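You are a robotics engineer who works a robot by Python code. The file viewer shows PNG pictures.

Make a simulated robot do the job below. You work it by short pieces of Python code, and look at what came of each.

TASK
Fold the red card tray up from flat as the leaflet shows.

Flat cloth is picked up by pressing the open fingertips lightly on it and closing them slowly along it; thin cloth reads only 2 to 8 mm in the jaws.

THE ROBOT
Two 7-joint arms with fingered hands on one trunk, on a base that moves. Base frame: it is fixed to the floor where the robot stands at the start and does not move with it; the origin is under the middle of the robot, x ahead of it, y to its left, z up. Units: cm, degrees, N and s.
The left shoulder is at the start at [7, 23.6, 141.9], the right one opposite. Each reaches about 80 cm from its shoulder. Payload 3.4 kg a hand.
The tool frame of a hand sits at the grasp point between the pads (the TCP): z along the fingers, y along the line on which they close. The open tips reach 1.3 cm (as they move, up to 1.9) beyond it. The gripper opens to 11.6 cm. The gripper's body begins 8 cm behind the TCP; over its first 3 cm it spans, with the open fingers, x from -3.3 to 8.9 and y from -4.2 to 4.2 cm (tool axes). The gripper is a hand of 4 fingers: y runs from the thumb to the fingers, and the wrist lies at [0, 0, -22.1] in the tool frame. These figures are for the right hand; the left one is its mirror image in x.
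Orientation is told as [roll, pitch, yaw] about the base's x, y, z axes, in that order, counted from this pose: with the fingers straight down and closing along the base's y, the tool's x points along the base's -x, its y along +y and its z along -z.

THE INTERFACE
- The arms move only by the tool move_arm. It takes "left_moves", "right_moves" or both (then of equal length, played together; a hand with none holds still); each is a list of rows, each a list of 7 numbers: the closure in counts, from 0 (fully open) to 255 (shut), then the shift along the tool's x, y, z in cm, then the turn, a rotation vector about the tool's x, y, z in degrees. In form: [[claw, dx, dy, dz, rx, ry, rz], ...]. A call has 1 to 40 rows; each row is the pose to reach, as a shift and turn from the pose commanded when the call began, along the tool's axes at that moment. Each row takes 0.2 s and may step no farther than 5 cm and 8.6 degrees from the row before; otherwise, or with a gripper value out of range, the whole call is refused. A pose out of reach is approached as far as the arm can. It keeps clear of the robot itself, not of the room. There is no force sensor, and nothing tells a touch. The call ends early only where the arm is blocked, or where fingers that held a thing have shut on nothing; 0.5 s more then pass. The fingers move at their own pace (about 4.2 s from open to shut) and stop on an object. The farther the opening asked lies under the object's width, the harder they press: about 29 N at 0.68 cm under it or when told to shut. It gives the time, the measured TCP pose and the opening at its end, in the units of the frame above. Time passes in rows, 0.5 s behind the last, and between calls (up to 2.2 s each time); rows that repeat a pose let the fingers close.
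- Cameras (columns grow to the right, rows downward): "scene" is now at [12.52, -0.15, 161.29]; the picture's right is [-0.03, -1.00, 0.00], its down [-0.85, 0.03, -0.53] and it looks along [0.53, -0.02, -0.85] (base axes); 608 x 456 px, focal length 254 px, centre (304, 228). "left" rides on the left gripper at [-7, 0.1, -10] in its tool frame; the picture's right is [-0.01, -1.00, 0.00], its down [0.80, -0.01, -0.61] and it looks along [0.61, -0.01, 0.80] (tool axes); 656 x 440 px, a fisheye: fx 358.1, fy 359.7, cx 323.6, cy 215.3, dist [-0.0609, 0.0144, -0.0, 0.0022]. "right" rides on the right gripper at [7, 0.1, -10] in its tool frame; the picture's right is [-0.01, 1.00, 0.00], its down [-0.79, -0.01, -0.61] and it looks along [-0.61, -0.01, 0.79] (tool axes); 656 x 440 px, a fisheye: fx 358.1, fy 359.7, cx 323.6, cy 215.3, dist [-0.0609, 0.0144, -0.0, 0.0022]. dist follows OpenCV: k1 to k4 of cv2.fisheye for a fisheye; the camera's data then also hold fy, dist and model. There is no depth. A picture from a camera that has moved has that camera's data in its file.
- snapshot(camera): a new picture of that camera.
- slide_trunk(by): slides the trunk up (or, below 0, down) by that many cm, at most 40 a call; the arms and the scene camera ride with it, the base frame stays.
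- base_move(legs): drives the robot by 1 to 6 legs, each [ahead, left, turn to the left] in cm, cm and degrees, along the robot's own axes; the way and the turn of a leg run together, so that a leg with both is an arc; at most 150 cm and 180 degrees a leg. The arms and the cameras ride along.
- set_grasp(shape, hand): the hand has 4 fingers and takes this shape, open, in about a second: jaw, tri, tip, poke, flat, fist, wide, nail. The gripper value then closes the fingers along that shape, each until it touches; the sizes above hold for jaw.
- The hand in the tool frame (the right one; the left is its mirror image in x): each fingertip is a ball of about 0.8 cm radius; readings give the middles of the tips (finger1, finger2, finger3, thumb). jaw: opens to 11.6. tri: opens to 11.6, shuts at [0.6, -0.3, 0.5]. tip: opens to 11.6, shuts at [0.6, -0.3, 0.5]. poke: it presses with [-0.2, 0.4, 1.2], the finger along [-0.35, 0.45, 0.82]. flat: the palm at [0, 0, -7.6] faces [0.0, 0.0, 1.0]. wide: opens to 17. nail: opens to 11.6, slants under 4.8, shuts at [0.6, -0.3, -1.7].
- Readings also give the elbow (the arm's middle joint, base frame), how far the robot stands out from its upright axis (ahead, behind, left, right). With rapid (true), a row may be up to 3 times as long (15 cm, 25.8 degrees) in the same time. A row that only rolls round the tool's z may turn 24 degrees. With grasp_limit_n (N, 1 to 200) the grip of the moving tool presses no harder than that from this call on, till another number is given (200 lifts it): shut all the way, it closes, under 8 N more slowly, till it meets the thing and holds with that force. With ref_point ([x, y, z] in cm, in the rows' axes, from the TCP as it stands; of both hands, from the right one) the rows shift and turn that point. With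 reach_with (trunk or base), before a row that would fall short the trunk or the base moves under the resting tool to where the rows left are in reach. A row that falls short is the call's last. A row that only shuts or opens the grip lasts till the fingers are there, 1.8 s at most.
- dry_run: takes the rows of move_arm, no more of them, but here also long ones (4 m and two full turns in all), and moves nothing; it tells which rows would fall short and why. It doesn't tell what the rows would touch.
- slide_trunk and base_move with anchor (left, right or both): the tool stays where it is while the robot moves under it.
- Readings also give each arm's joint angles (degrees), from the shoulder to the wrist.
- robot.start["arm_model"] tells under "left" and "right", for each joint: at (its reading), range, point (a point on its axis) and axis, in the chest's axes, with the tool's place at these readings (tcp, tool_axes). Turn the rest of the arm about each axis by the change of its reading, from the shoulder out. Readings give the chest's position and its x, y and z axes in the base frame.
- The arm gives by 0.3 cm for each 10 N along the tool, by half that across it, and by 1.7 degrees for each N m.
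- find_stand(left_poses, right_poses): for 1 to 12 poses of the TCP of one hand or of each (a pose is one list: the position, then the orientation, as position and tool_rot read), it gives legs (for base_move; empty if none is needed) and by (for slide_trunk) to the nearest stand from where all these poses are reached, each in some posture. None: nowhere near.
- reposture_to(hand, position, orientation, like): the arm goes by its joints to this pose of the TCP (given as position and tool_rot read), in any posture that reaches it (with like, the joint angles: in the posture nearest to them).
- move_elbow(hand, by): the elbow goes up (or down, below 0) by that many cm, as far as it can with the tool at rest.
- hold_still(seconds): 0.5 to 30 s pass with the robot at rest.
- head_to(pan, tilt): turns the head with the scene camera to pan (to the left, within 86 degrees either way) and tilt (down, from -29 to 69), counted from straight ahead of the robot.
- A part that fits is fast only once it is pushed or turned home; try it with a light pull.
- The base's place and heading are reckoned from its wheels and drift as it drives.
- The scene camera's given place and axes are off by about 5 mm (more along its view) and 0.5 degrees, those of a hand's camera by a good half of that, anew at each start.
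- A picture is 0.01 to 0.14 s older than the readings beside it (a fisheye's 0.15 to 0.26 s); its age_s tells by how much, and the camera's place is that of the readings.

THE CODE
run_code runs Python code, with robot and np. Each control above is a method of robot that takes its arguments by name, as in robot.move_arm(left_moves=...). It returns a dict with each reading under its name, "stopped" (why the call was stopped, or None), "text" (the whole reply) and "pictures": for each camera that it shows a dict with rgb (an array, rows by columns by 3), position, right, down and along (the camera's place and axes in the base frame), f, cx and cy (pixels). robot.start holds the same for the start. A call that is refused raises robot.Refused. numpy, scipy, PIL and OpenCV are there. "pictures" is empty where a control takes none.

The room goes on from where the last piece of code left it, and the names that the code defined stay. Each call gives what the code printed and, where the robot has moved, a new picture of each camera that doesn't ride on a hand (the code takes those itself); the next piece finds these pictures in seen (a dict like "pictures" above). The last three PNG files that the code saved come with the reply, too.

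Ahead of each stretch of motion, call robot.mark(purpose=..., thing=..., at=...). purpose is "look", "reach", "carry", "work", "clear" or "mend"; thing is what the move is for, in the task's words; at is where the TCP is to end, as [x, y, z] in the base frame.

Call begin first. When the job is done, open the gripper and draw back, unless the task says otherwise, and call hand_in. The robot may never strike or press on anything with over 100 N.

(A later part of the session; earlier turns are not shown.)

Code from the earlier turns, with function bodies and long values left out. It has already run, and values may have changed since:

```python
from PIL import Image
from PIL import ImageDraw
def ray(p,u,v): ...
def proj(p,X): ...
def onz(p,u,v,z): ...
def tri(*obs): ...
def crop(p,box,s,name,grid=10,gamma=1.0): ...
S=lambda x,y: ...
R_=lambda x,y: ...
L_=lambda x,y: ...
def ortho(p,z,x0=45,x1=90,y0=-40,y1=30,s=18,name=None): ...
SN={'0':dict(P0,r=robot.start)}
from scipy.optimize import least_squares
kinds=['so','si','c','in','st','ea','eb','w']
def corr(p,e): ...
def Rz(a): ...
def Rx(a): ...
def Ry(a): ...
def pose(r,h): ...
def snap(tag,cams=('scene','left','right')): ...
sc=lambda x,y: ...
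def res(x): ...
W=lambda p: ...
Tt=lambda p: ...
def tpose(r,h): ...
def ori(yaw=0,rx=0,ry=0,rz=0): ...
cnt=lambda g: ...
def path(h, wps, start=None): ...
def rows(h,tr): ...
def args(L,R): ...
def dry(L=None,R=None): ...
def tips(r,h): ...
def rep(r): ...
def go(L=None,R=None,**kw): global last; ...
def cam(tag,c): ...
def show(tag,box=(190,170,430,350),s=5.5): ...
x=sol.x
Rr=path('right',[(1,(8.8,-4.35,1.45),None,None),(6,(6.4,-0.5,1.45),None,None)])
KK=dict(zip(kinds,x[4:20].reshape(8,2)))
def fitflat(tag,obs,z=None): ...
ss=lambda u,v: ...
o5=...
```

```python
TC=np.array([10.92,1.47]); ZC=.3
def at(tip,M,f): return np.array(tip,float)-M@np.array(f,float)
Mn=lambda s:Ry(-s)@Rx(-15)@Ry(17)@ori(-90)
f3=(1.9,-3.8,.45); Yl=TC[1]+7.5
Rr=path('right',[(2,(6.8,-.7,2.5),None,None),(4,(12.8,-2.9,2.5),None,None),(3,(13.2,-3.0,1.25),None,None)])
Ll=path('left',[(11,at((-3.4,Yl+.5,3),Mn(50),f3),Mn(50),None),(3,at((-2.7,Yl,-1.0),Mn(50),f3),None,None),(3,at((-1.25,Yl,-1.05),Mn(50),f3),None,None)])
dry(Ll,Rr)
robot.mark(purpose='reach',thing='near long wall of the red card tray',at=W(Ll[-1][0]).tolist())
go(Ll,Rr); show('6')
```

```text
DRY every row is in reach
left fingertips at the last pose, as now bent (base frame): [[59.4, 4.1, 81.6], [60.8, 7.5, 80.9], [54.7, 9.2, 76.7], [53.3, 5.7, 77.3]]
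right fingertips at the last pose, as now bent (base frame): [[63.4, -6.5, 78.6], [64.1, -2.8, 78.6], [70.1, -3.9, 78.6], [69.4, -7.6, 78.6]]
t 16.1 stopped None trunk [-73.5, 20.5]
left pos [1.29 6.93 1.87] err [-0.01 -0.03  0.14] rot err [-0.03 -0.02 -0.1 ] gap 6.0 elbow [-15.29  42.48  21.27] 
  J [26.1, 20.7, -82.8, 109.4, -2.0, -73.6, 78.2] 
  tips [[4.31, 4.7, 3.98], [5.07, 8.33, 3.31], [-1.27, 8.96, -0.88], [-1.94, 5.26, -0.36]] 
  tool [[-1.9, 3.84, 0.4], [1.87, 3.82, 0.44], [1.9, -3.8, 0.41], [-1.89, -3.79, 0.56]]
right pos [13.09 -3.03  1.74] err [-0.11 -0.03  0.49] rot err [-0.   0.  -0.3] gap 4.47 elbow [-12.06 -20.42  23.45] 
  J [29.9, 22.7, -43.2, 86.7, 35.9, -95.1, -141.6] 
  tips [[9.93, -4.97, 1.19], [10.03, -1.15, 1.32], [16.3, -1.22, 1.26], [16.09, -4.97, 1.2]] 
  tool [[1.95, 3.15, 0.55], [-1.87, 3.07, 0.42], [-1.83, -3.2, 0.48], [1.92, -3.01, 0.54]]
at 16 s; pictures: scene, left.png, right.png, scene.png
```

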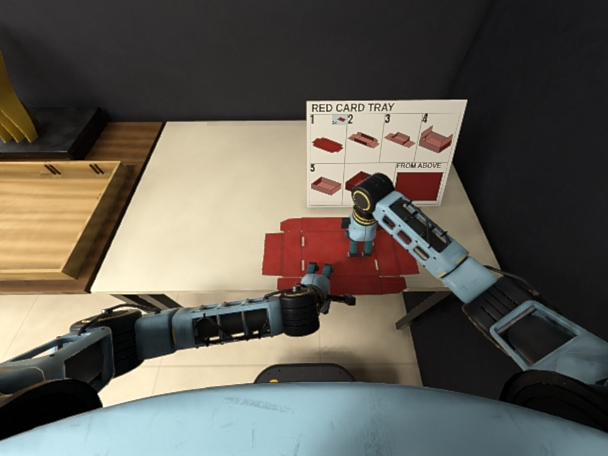

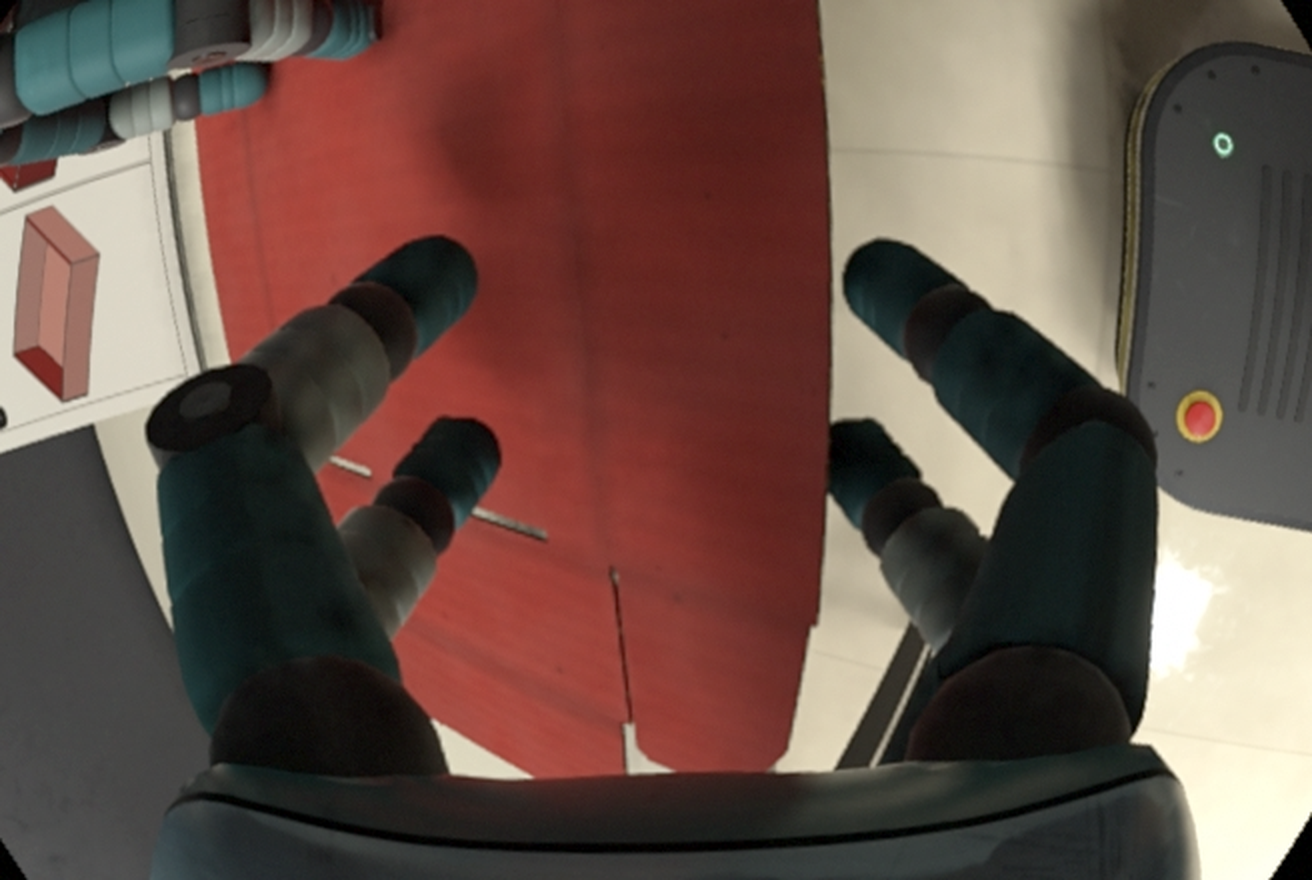

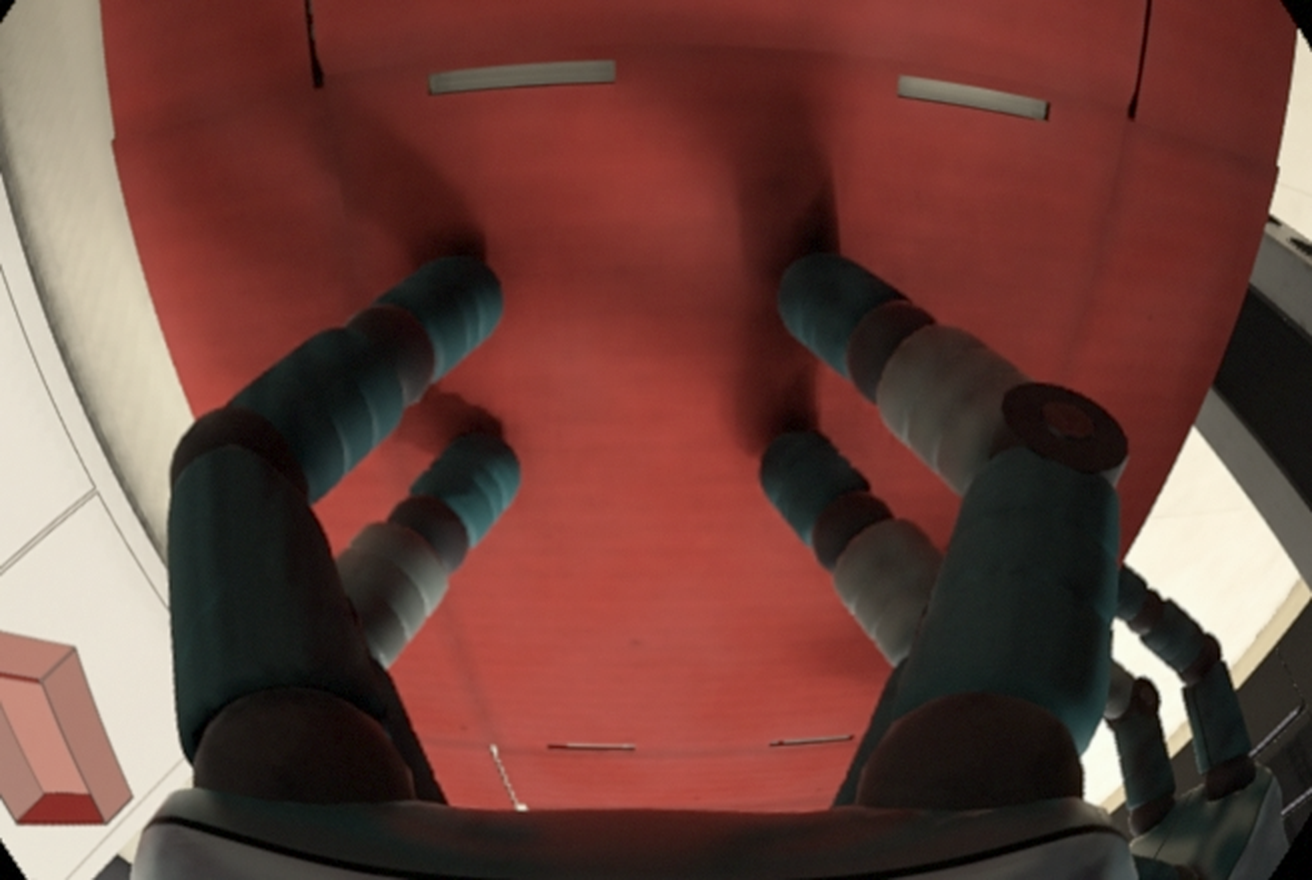

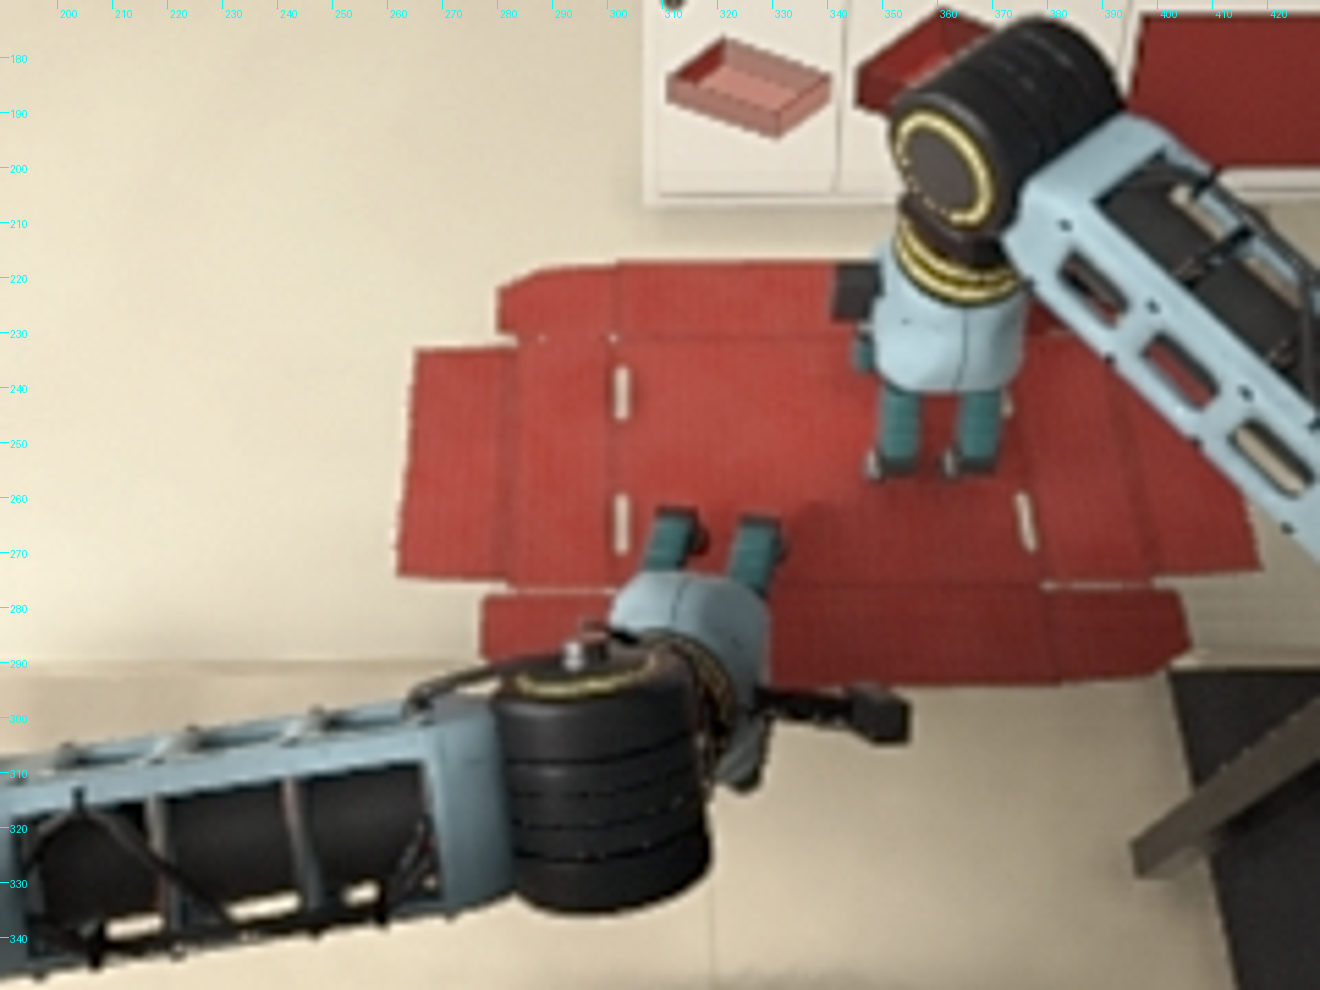

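```python
def arcN(th,rho=4.2,off=.88):
    t=np.radians(th); return (TC[0]-7.2-rho*np.cos(t)-off*np.sin(t),Yl,ZC-.1+rho*np.sin(t)-off*np.cos(t))
wp=[(2,at((-1.05,Yl,-.2),Mn(50),f3),Mn(50),None)]
for th,s in ((20,50),(45,47),(70,44),(92,41),(113,38)): wp.append((2,at(arcN(th),Mn(s),f3),Mn(s),None))
Ll=path('left',wp)
robot.mark(purpose='work',thing='near long wall of the red card tray',at=W(Ll[-1][0]).tolist())
go(Ll); show('7')
```

```text
t 19.2 stopped None trunk [-73.5, 20.5]
left pos [7.44 6.82 6.75] err [-0.18 -0.14  0.15] rot err [ 0.06 -0.04  0.17] gap 6.15 elbow [-10.6   40.59  23.81] 
  J [35.7, 16.5, -69.9, 104.4, 24.7, -80.3, 65.8] 
  tips [[10.82, 4.65, 8.09], [11.46, 8.23, 7.28], [3.86, 8.9, 4.44], [3.82, 5.13, 5.24]] 
  tool [[-1.84, 3.78, 0.46], [1.89, 3.82, 0.54], [1.92, -4.32, 0.37], [-1.89, -3.79, 0.56]]
right pos [12.99 -3.07  1.73] err [-0.21 -0.07  0.48] rot err [ 0.   0.1 -0.2] gap 4.39 elbow [-12.1  -20.33  23.5 ] 
  J [30.0, 22.6, -43.1, 86.6, 36.0, -95.1, -141.8] 
  tips [[10.0, -5.02, 1.22], [9.98, -1.22, 1.25], [15.87, -1.15, 1.21], [16.06, -4.91, 1.19]] 
  tool [[1.96, 2.98, 0.52], [-1.84, 3.01, 0.49], [-1.93, -2.88, 0.52], [1.83, -3.08, 0.54]]
at 19 s; pictures: scene, left.png, right.png, scene.png
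```

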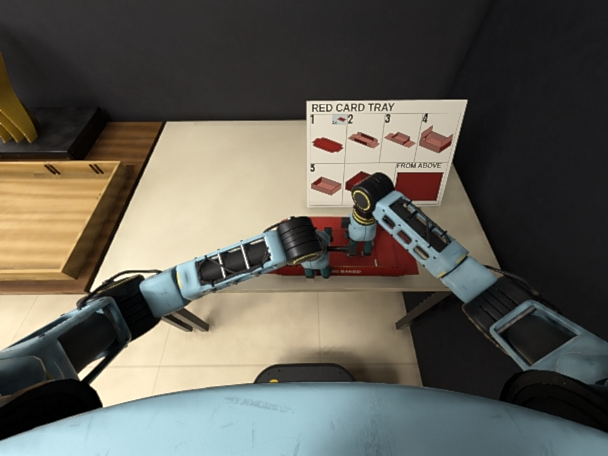

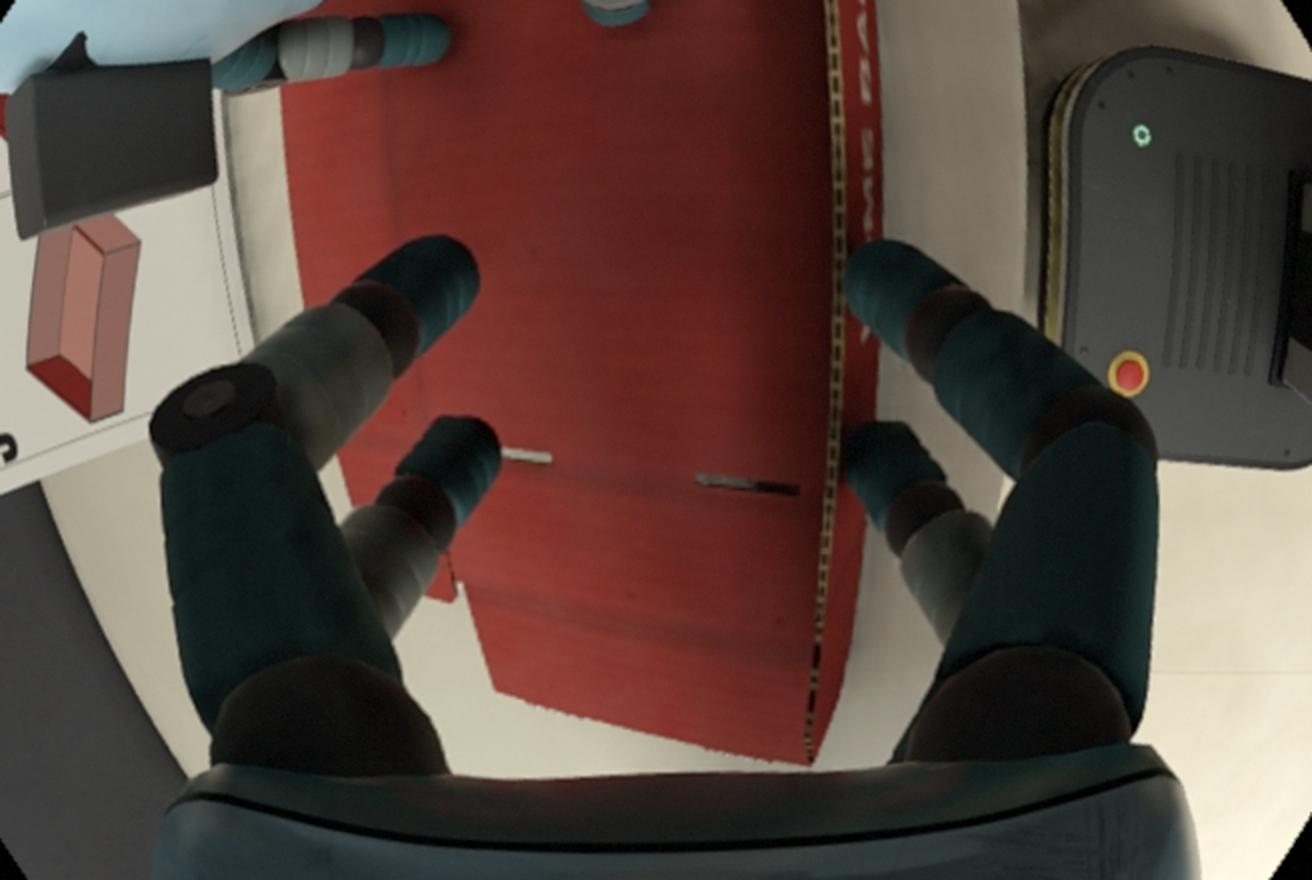

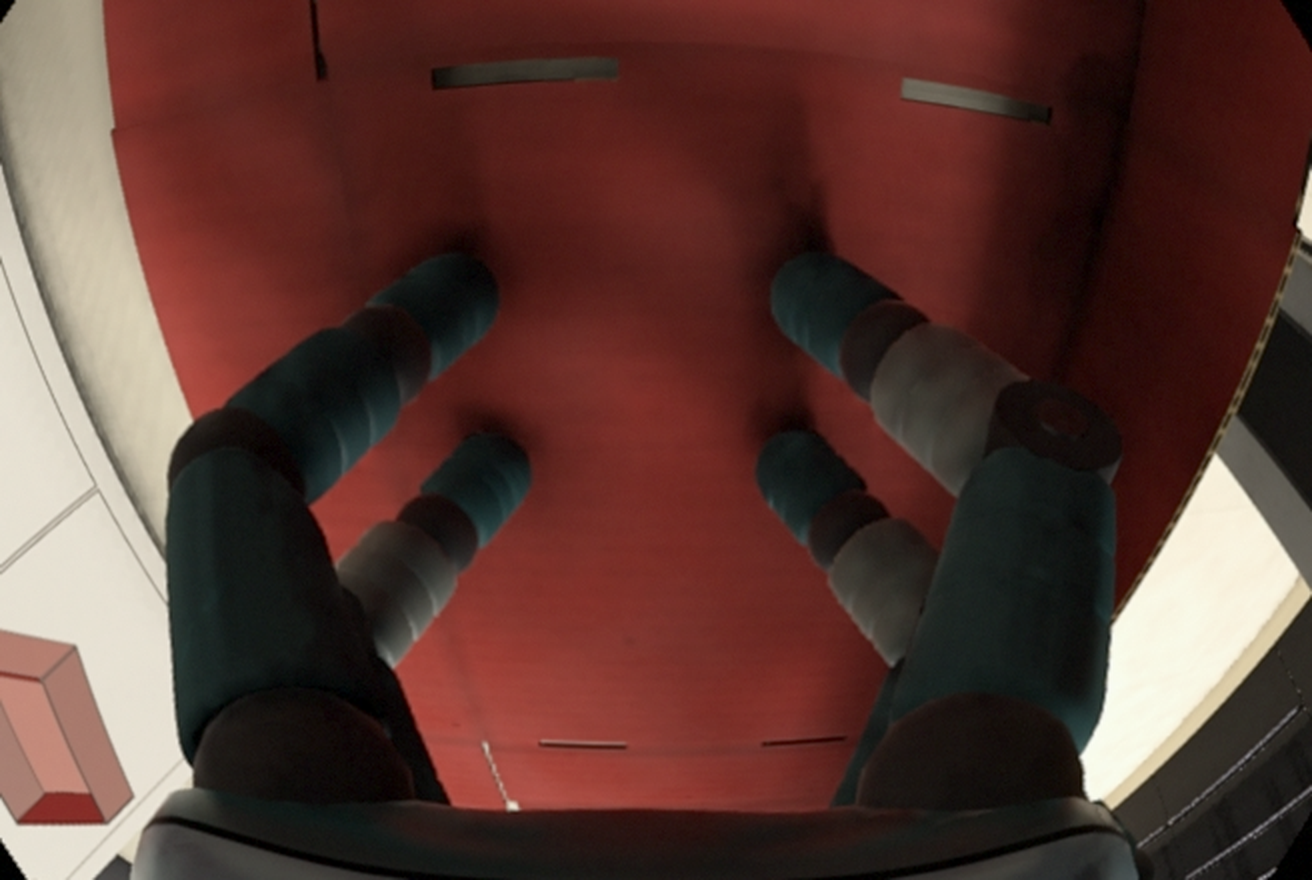

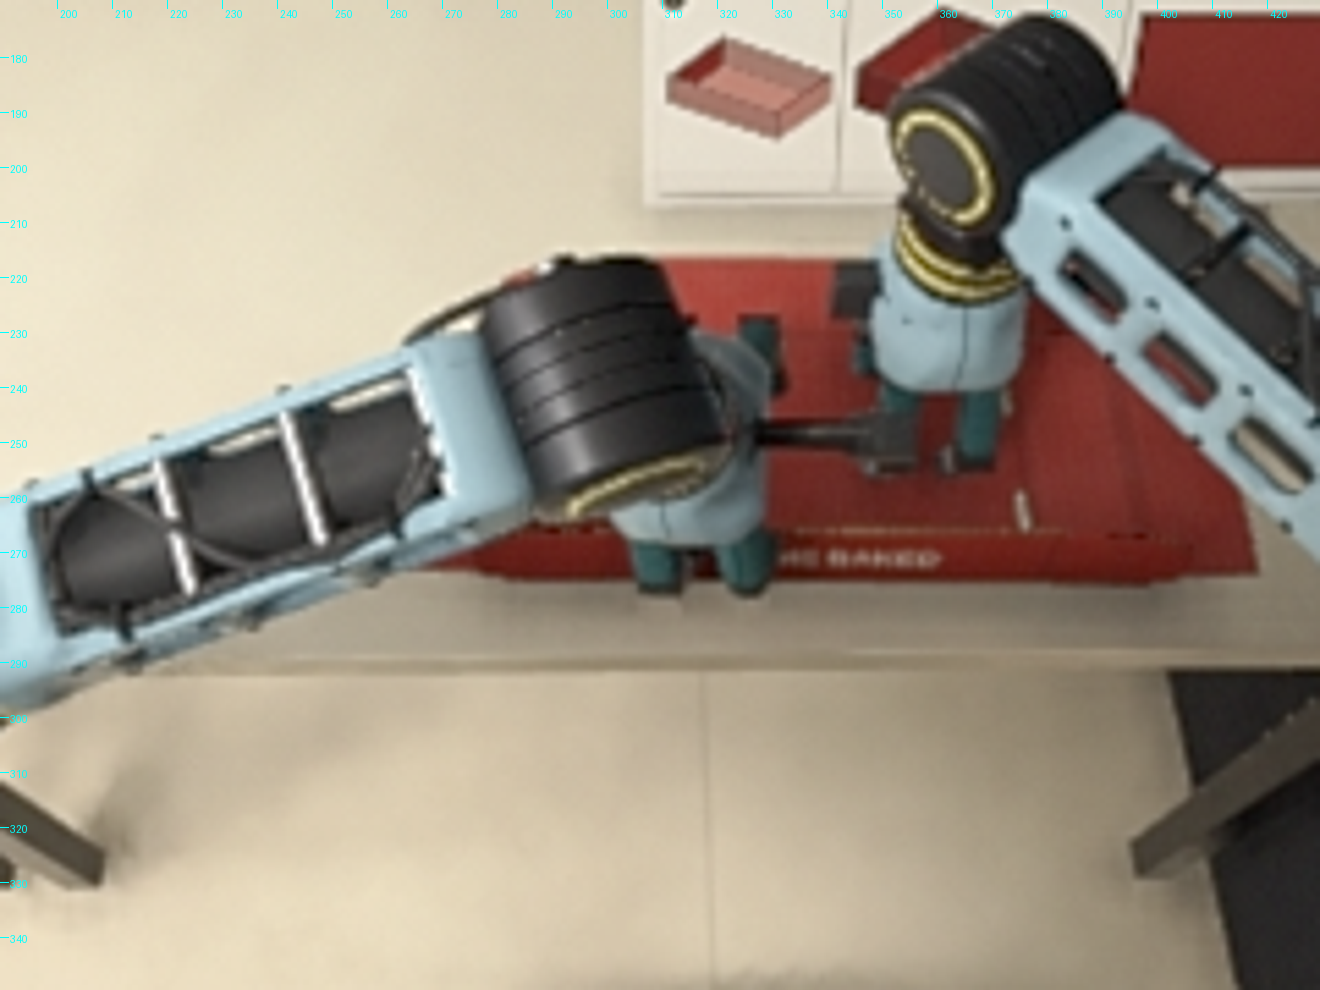

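```python
A_,B_,H_=7.2,10.55,5.06
def model(st):
    # st: x,y,z,yaw,tilt,N,F, ears NL NR FL FR, ends L R, inner iL iR
    out={}
    out['base']=np.array([[A_,B_,0],[A_,-B_,0],[-A_,-B_,0],[-A_,B_,0]])
    for sx,n in ((-1,'N'),(1,'F')):
        t=np.radians(st[n]);e=np.array([sx*np.cos(t),0,np.sin(t)]);nn=np.array([-sx*np.sin(t),0,np.cos(t)]);o=np.array([sx*A_,0,0]);ey=np.array([0,1.,0])
        out[n]=np.array([o+10.35*ey,o+10.35*ey+H_*e,o-10.35*ey+H_*e,o-10.35*ey])
        for sy,m in ((1,'L'),(-1,'R')):
            a=np.radians(st[n+m]);d=sy*ey*np.cos(a)+nn*np.sin(a)
            out[n+m]=np.array([o+sy*10.35*ey+d*l+e*h for l,h in ((0,.1),(6.35,.1),(6.7,.4),(6.7,3.35),(4.22,4.63),(0,4.9))])
            for k in (1,): out['s'+n+m]=np.array([[sx*2.28,sy*9.96,0],[sx*5.27,sy*9.96,0],[sx*5.27,sy*10.32,0],[sx*2.28,sy*10.32,0]])
    for sy,m in ((1,'L'),(-1,'R')):
        dv=lambda a:np.array([0,sy*np.cos(np.radians(a)),np.sin(np.radians(a))]);ex=np.array([1.,0,0])
        o=np.array([0,sy*B_,0]);p1=o+5.3*dv(st[m]);p2=p1+.45*dv(st[m]+st['i'+m]/2);p3=p2+5.02*dv(st[m]+st['i'+m])
        out[m]=np.array([o+7.15*ex,p1+7.15*ex,p1-7.15*ex,o-7.15*ex]);out['i'+m]=np.array([p2+6.89*ex,p3+6.53*ex,p3-6.53*ex,p2-6.89*ex])
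    M=Ry(-st['tilt'])@Rx(st.get('roll',0))@Rz(st['yaw'])
    return {k:v@M.T+[st['x'],st['y'],st['z']] for k,v in out.items()}
ST=dict(x=10.92,y=1.47,z=.33,yaw=-.15,tilt=0,roll=0,N=0,F=0,NL=0,NR=0,FL=0,FR=0,L=0,R=0,iL=0,iR=0)
BOX=(190,170,430,350)
def px(c,u,v): return (BOX[0]+u/5.5-.5,BOX[1]+v/5.5-.5) if c=='scene' else (u/2-.5,v/2-.5)
def overlay(tag,st,cams=('left','right','scene')):
    for c in cams:
        q=cam(tag,c);a=(255*(q['rgb']/255.)**.7).astype(np.uint8)
        if c=='scene': im=Image.fromarray(a).crop(BOX).resize((1320,990),Image.BICUBIC);f=lambda uv:(uv+.5-BOX[:2])*5.5
        else: im=Image.fromarray(a).resize((1312,880),Image.LANCZOS);f=lambda uv:(uv+.5)*2
        d=ImageDraw.Draw(im)
        for k,v in model(st).items():
            for i in range(len(v)):
                d.line([tuple(z) for z in f(proj(q,np.linspace(v[i-1],v[i],14)))],fill='cyan')
        im.save(c+'.png')
def fit(tag,st,free,obs):
    # obs: (cam, panel, i, j, u, v[, 'm']): j None: vertex i; 'm': middle of the edge; else a point on edge i-j
    cs={c:cam(tag,c) for c in set(o[0] for o in obs)}
    def f(v):
        s=dict(st,**dict(zip(free,v)));m=model(s);o=[]
        for c,k,i,j,u,w,*md in obs:
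            uv=np.array(px(c,u,w))
            if j is None: o+=list(proj(cs[c],m[k][i])[0]-uv)
            elif md: o+=list(proj(cs[c],(m[k][i]+m[k][j])/2)[0]-uv)
            else:
                oo,d=ray(cs[c],*uv);n=np.cross(m[k][i]-oo,m[k][j]-oo);o.append(cs[c]['f']*d@n/np.linalg.norm(n))
        return o+[.01*(a-st[k]) for a,k in zip(v,free)]
    s=least_squares(f,[st[k] for k in free]);r_=dict(zip(free,np.round(s.x,2).tolist()));print(r_,'rms',round(float(np.sqrt(np.mean(s.fun**2))),2));return dict(st,**r_)
s7=fit('7',dict(ST,N=100),['x','y','yaw','N'],[('right','sFR',1,2,432,79,'m'),('right','sFR',0,3,619,68,'m'),('right','sNR',0,3,902,88,'m'),('right','sNR',1,2,1052,115,'m'),('right','sFL',1,2,538,744,'m'),('right','sNL',1,2,846,739,'m'),('right','N',1,2,1285,278),('right','N',1,2,1160,545),('left','N',1,2,832,10),('left','N',1,2,838,300),('left','N',1,2,823,590)])
wp=[(3,at(np.array(arcN(127))+[.3,0,0],Mn(38),f3),None,None)]
Ll=path('left',wp)
robot.mark(purpose='work',thing='near long wall of the red card tray',at=W(Ll[-1][0]).tolist())
go(Ll); snap('8')
Ll=path('left',[(3,at((3.2,Yl,4.4),Mn(38),f3),None,None),(2,at((1.6,Yl,4.2),Mn(38),f3),None,None)])
robot.mark(purpose='clear',thing='near long wall of the red card tray',at=W(Ll[-1][0]).tolist())
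go(Ll); show('9')
Image.fromarray(SN['8']['left']['rgb']).resize((1312,880),Image.LANCZOS).save('scene.png')
```

```text
{'x': 11.2, 'y': 1.54, 'yaw': -1.21, 'N': 96.8} rms 0.9
t 20.5 stopped None trunk [-73.5, 20.5]
left pos [8.74 6.9  6.29] err [-0.18 -0.05  0.02] rot err [0.09 0.15 0.13] gap 6.01 elbow [-10.52  40.46  23.58] 
  J [36.3, 15.9, -69.3, 101.5, 25.6, -78.7, 64.3] 
  tips [[12.11, 4.73, 7.62], [12.76, 8.32, 6.81], [5.72, 8.96, 4.05], [5.11, 5.22, 4.79]] 
  tool [[-1.84, 3.78, 0.46], [1.89, 3.82, 0.54], [1.97, -3.77, 0.52], [-1.89, -3.79, 0.56]]
right pos [12.98 -3.08  1.74] err [-0.22 -0.08  0.49] rot err [-0.1  0.3 -0.3] gap 4.5 elbow [-12.1  -20.33  23.5 ] 
  J [30.1, 22.5, -43.2, 86.4, 36.0, -95.4, -141.7] 
  tips [[9.73, -5.02, 1.18], [9.98, -1.23, 1.26], [16.13, -1.19, 1.23], [15.94, -4.9, 1.17]] 
  tool [[1.95, 3.24, 0.58], [-1.84, 3.01, 0.49], [-1.91, -3.14, 0.49], [1.8, -2.97, 0.56]]
t 22.1 stopped None trunk [-73.5, 20.5]
left pos [4.59 7.14 6.38] err [-0.08  0.18 -0.01] rot err [-0.04 -0.03  0.07] gap 6.0 elbow [-12.12  41.41  23.08] 
  J [32.6, 18.3, -71.5, 109.6, 21.5, -81.9, 68.4] 
  tips [[7.96, 4.97, 7.73], [8.61, 8.55, 6.91], [1.67, 9.14, 4.21], [0.96, 5.46, 4.87]] 
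  tool [[-1.84, 3.78, 0.46], [1.89, 3.82, 0.54], [1.92, -3.65, 0.49], [-1.89, -3.79, 0.56]]
right pos [12.99 -3.08  1.71] err [-0.21 -0.08  0.46] rot err [-0.  -0.2 -0.1] gap 4.44 elbow [-12.09 -20.53  23.51] 
  J [29.9, 22.7, -43.2, 86.9, 35.8, -95.0, -141.6] 
  tips [[10.02, -4.94, 1.32], [9.91, -1.2, 1.25], [16.01, -1.24, 1.21], [15.98, -4.96, 1.27]] 
  tool [[1.86, 2.97, 0.38], [-1.88, 3.08, 0.45], [-1.85, -3.01, 0.51], [1.87, -2.99, 0.45]]
at 22 s; pictures: scene, left.png, right.png, scene.png
```

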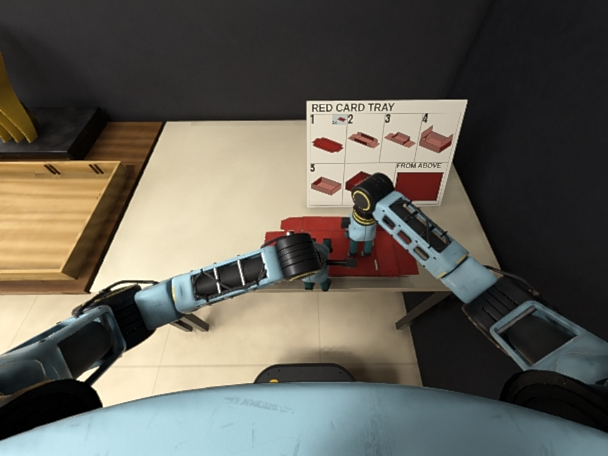

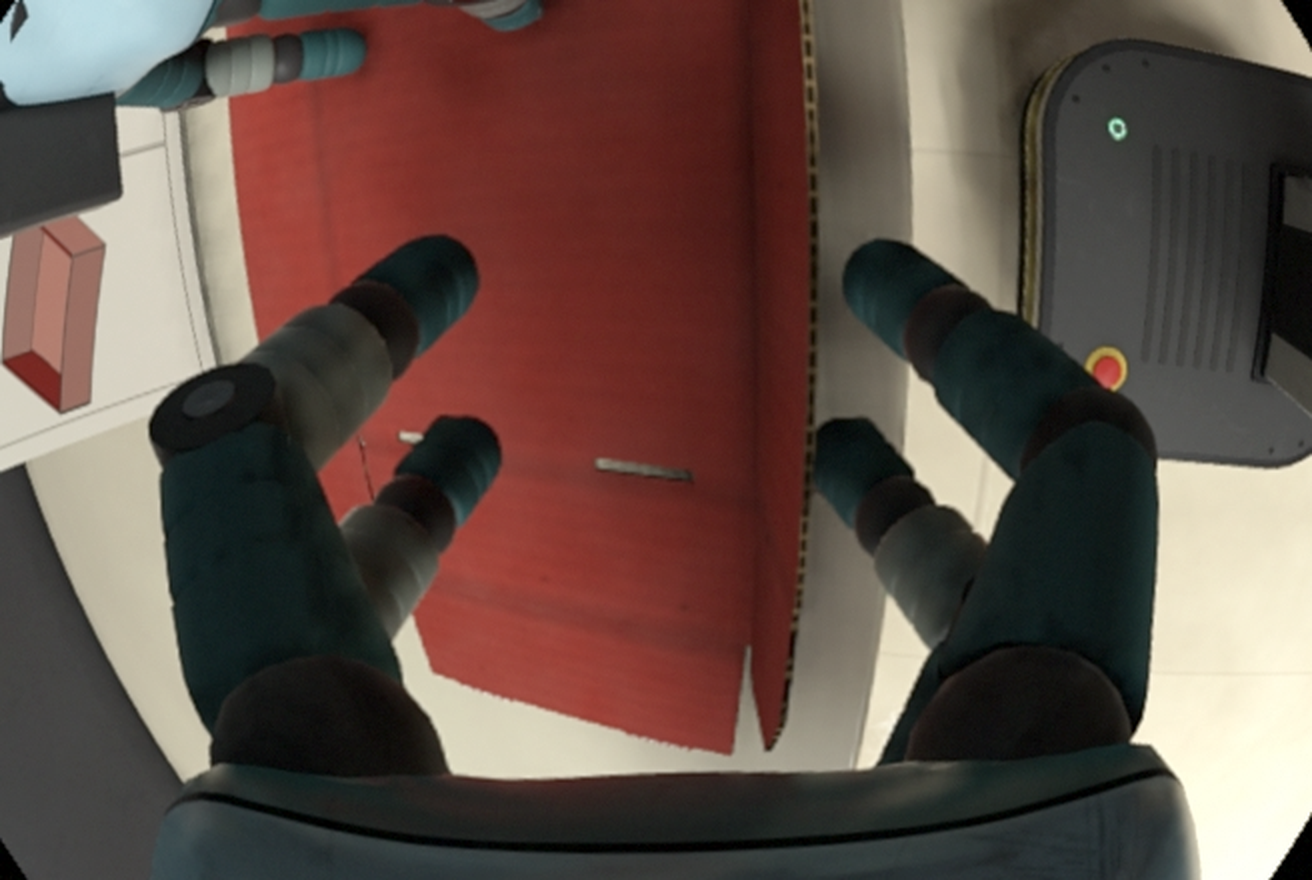

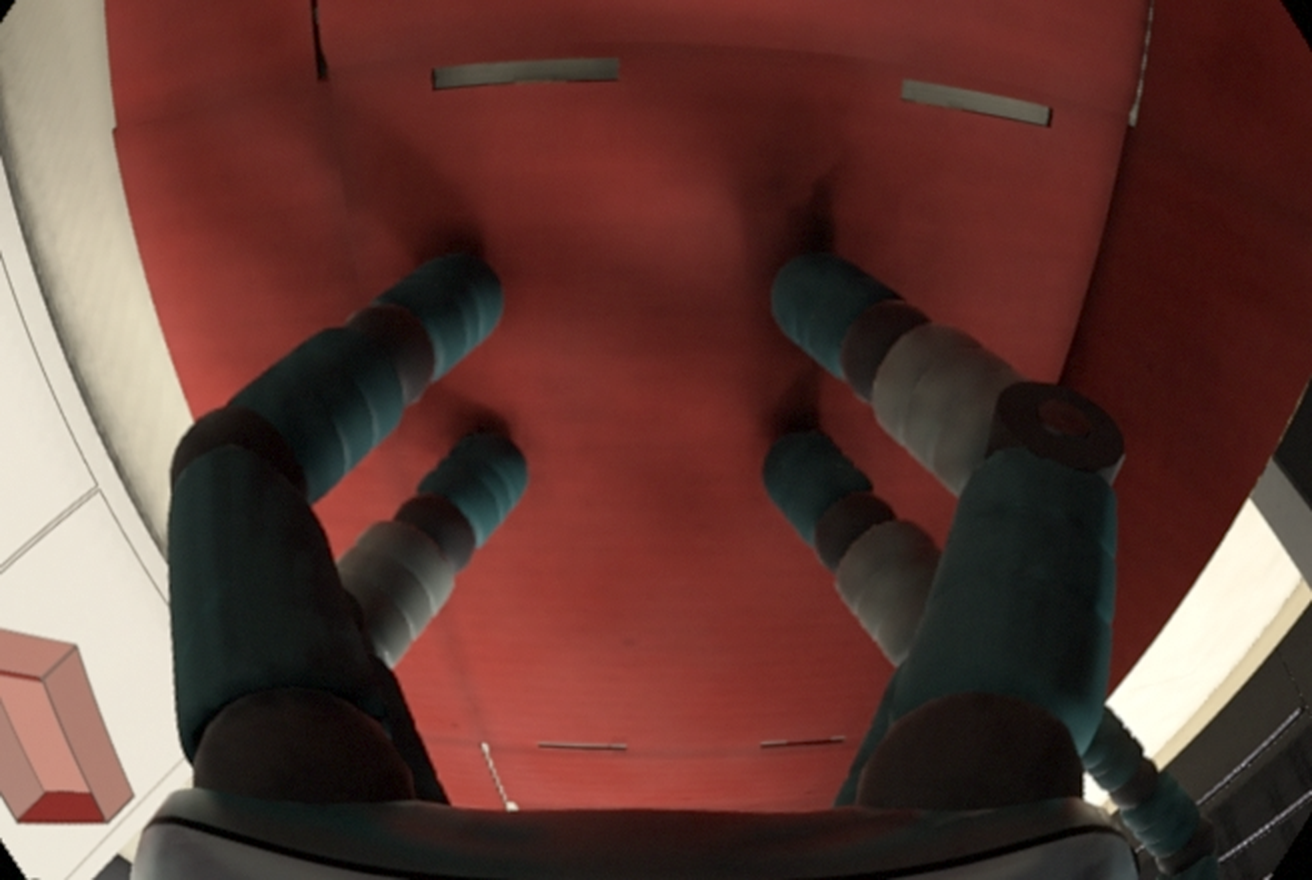

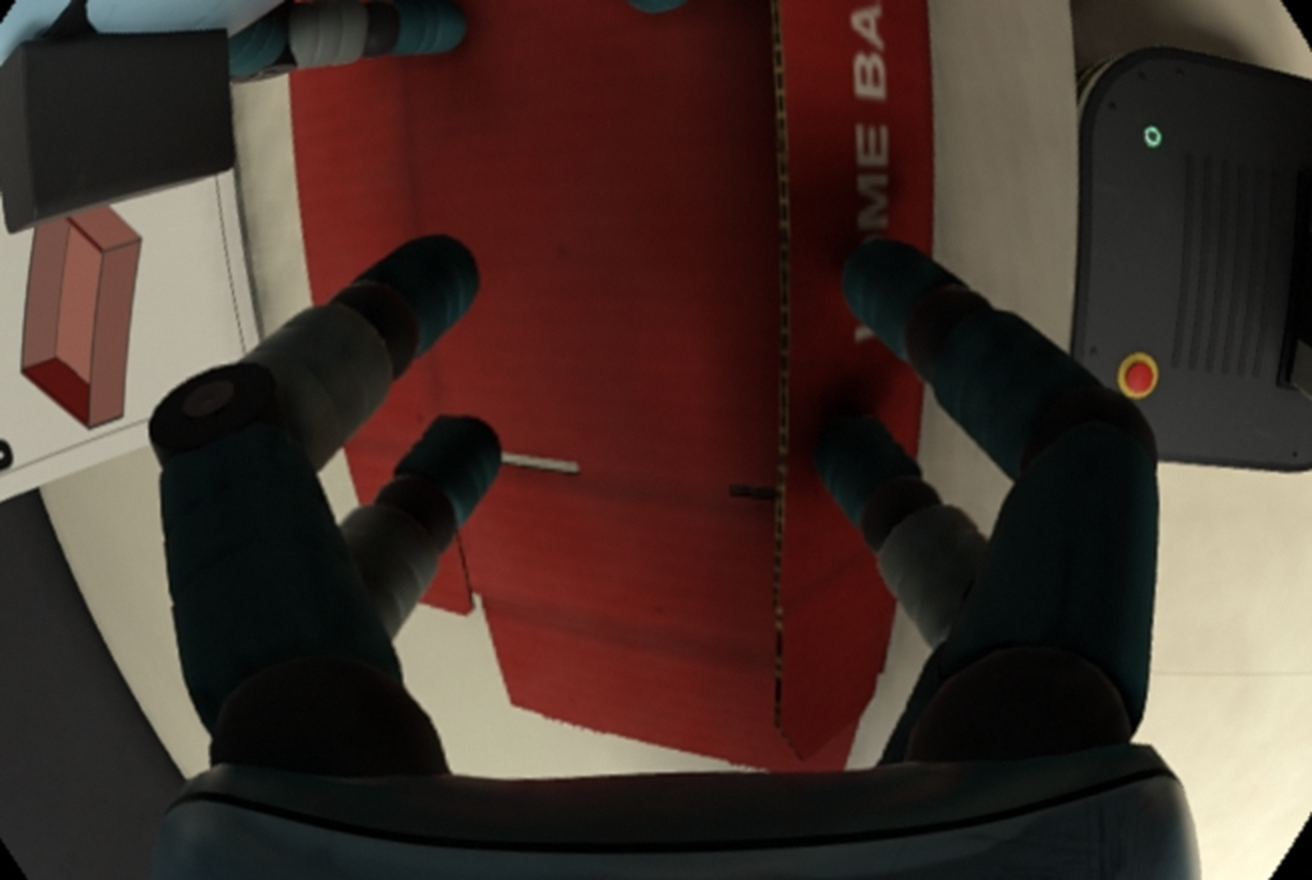

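```python
s8=fit('8',dict(s7,N=120),['N'],[('left','N',1,2,775,10),('left','N',1,2,785,250),('left','N',1,2,781,590)])
s9=fit('9',dict(s7,N=70),['N'],[('left','N',1,2,805,10),('left','N',1,2,813,250),('left','N',1,2,803,560),('right','N',1,2,1285,430),('right','N',1,2,1140,660)])
Ll=path('left',[(4,at((-1.2,Yl,3.4),Mn(38),f3),None,None)])
robot.mark(purpose='clear',thing='near long wall of the red card tray',at=W(Ll[-1][0]).tolist())
go(Ll); show('10')
```

```text
{'N': 124.86} rms 1.14
{'N': 68.23} rms 1.19
t 24.7 stopped None trunk [-73.5, 20.5]
left pos [1.89 6.9  5.6 ] err [ 0.02 -0.06  0.01] rot err [-0.04 -0.03  0.07] gap 6.02 elbow [-13.04  41.81  22.36] 
  J [30.7, 19.2, -74.6, 112.5, 18.4, -82.3, 71.7] 
  tips [[5.26, 4.73, 6.95], [5.91, 8.31, 6.13], [-1.14, 8.93, 3.31], [-1.74, 5.21, 4.09]] 
  tool [[-1.84, 3.78, 0.46], [1.89, 3.82, 0.54], [1.95, -3.8, 0.55], [-1.89, -3.79, 0.56]]
right pos [12.98 -3.09  1.71] err [-0.22 -0.09  0.46] rot err [-0.  -0.1 -0.1] gap 4.52 elbow [-12.09 -20.53  23.51] 
  J [29.9, 22.7, -43.2, 86.8, 35.9, -94.9, -141.7] 
  tips [[10.01, -4.95, 1.33], [9.91, -1.21, 1.26], [16.0, -1.25, 1.21], [16.08, -4.99, 1.18]] 
  tool [[1.86, 2.97, 0.38], [-1.88, 3.08, 0.45], [-1.85, -3.01, 0.51], [1.89, -3.1, 0.54]]
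at 25 s; pictures: scene, left.png, right.png, scene.png
```

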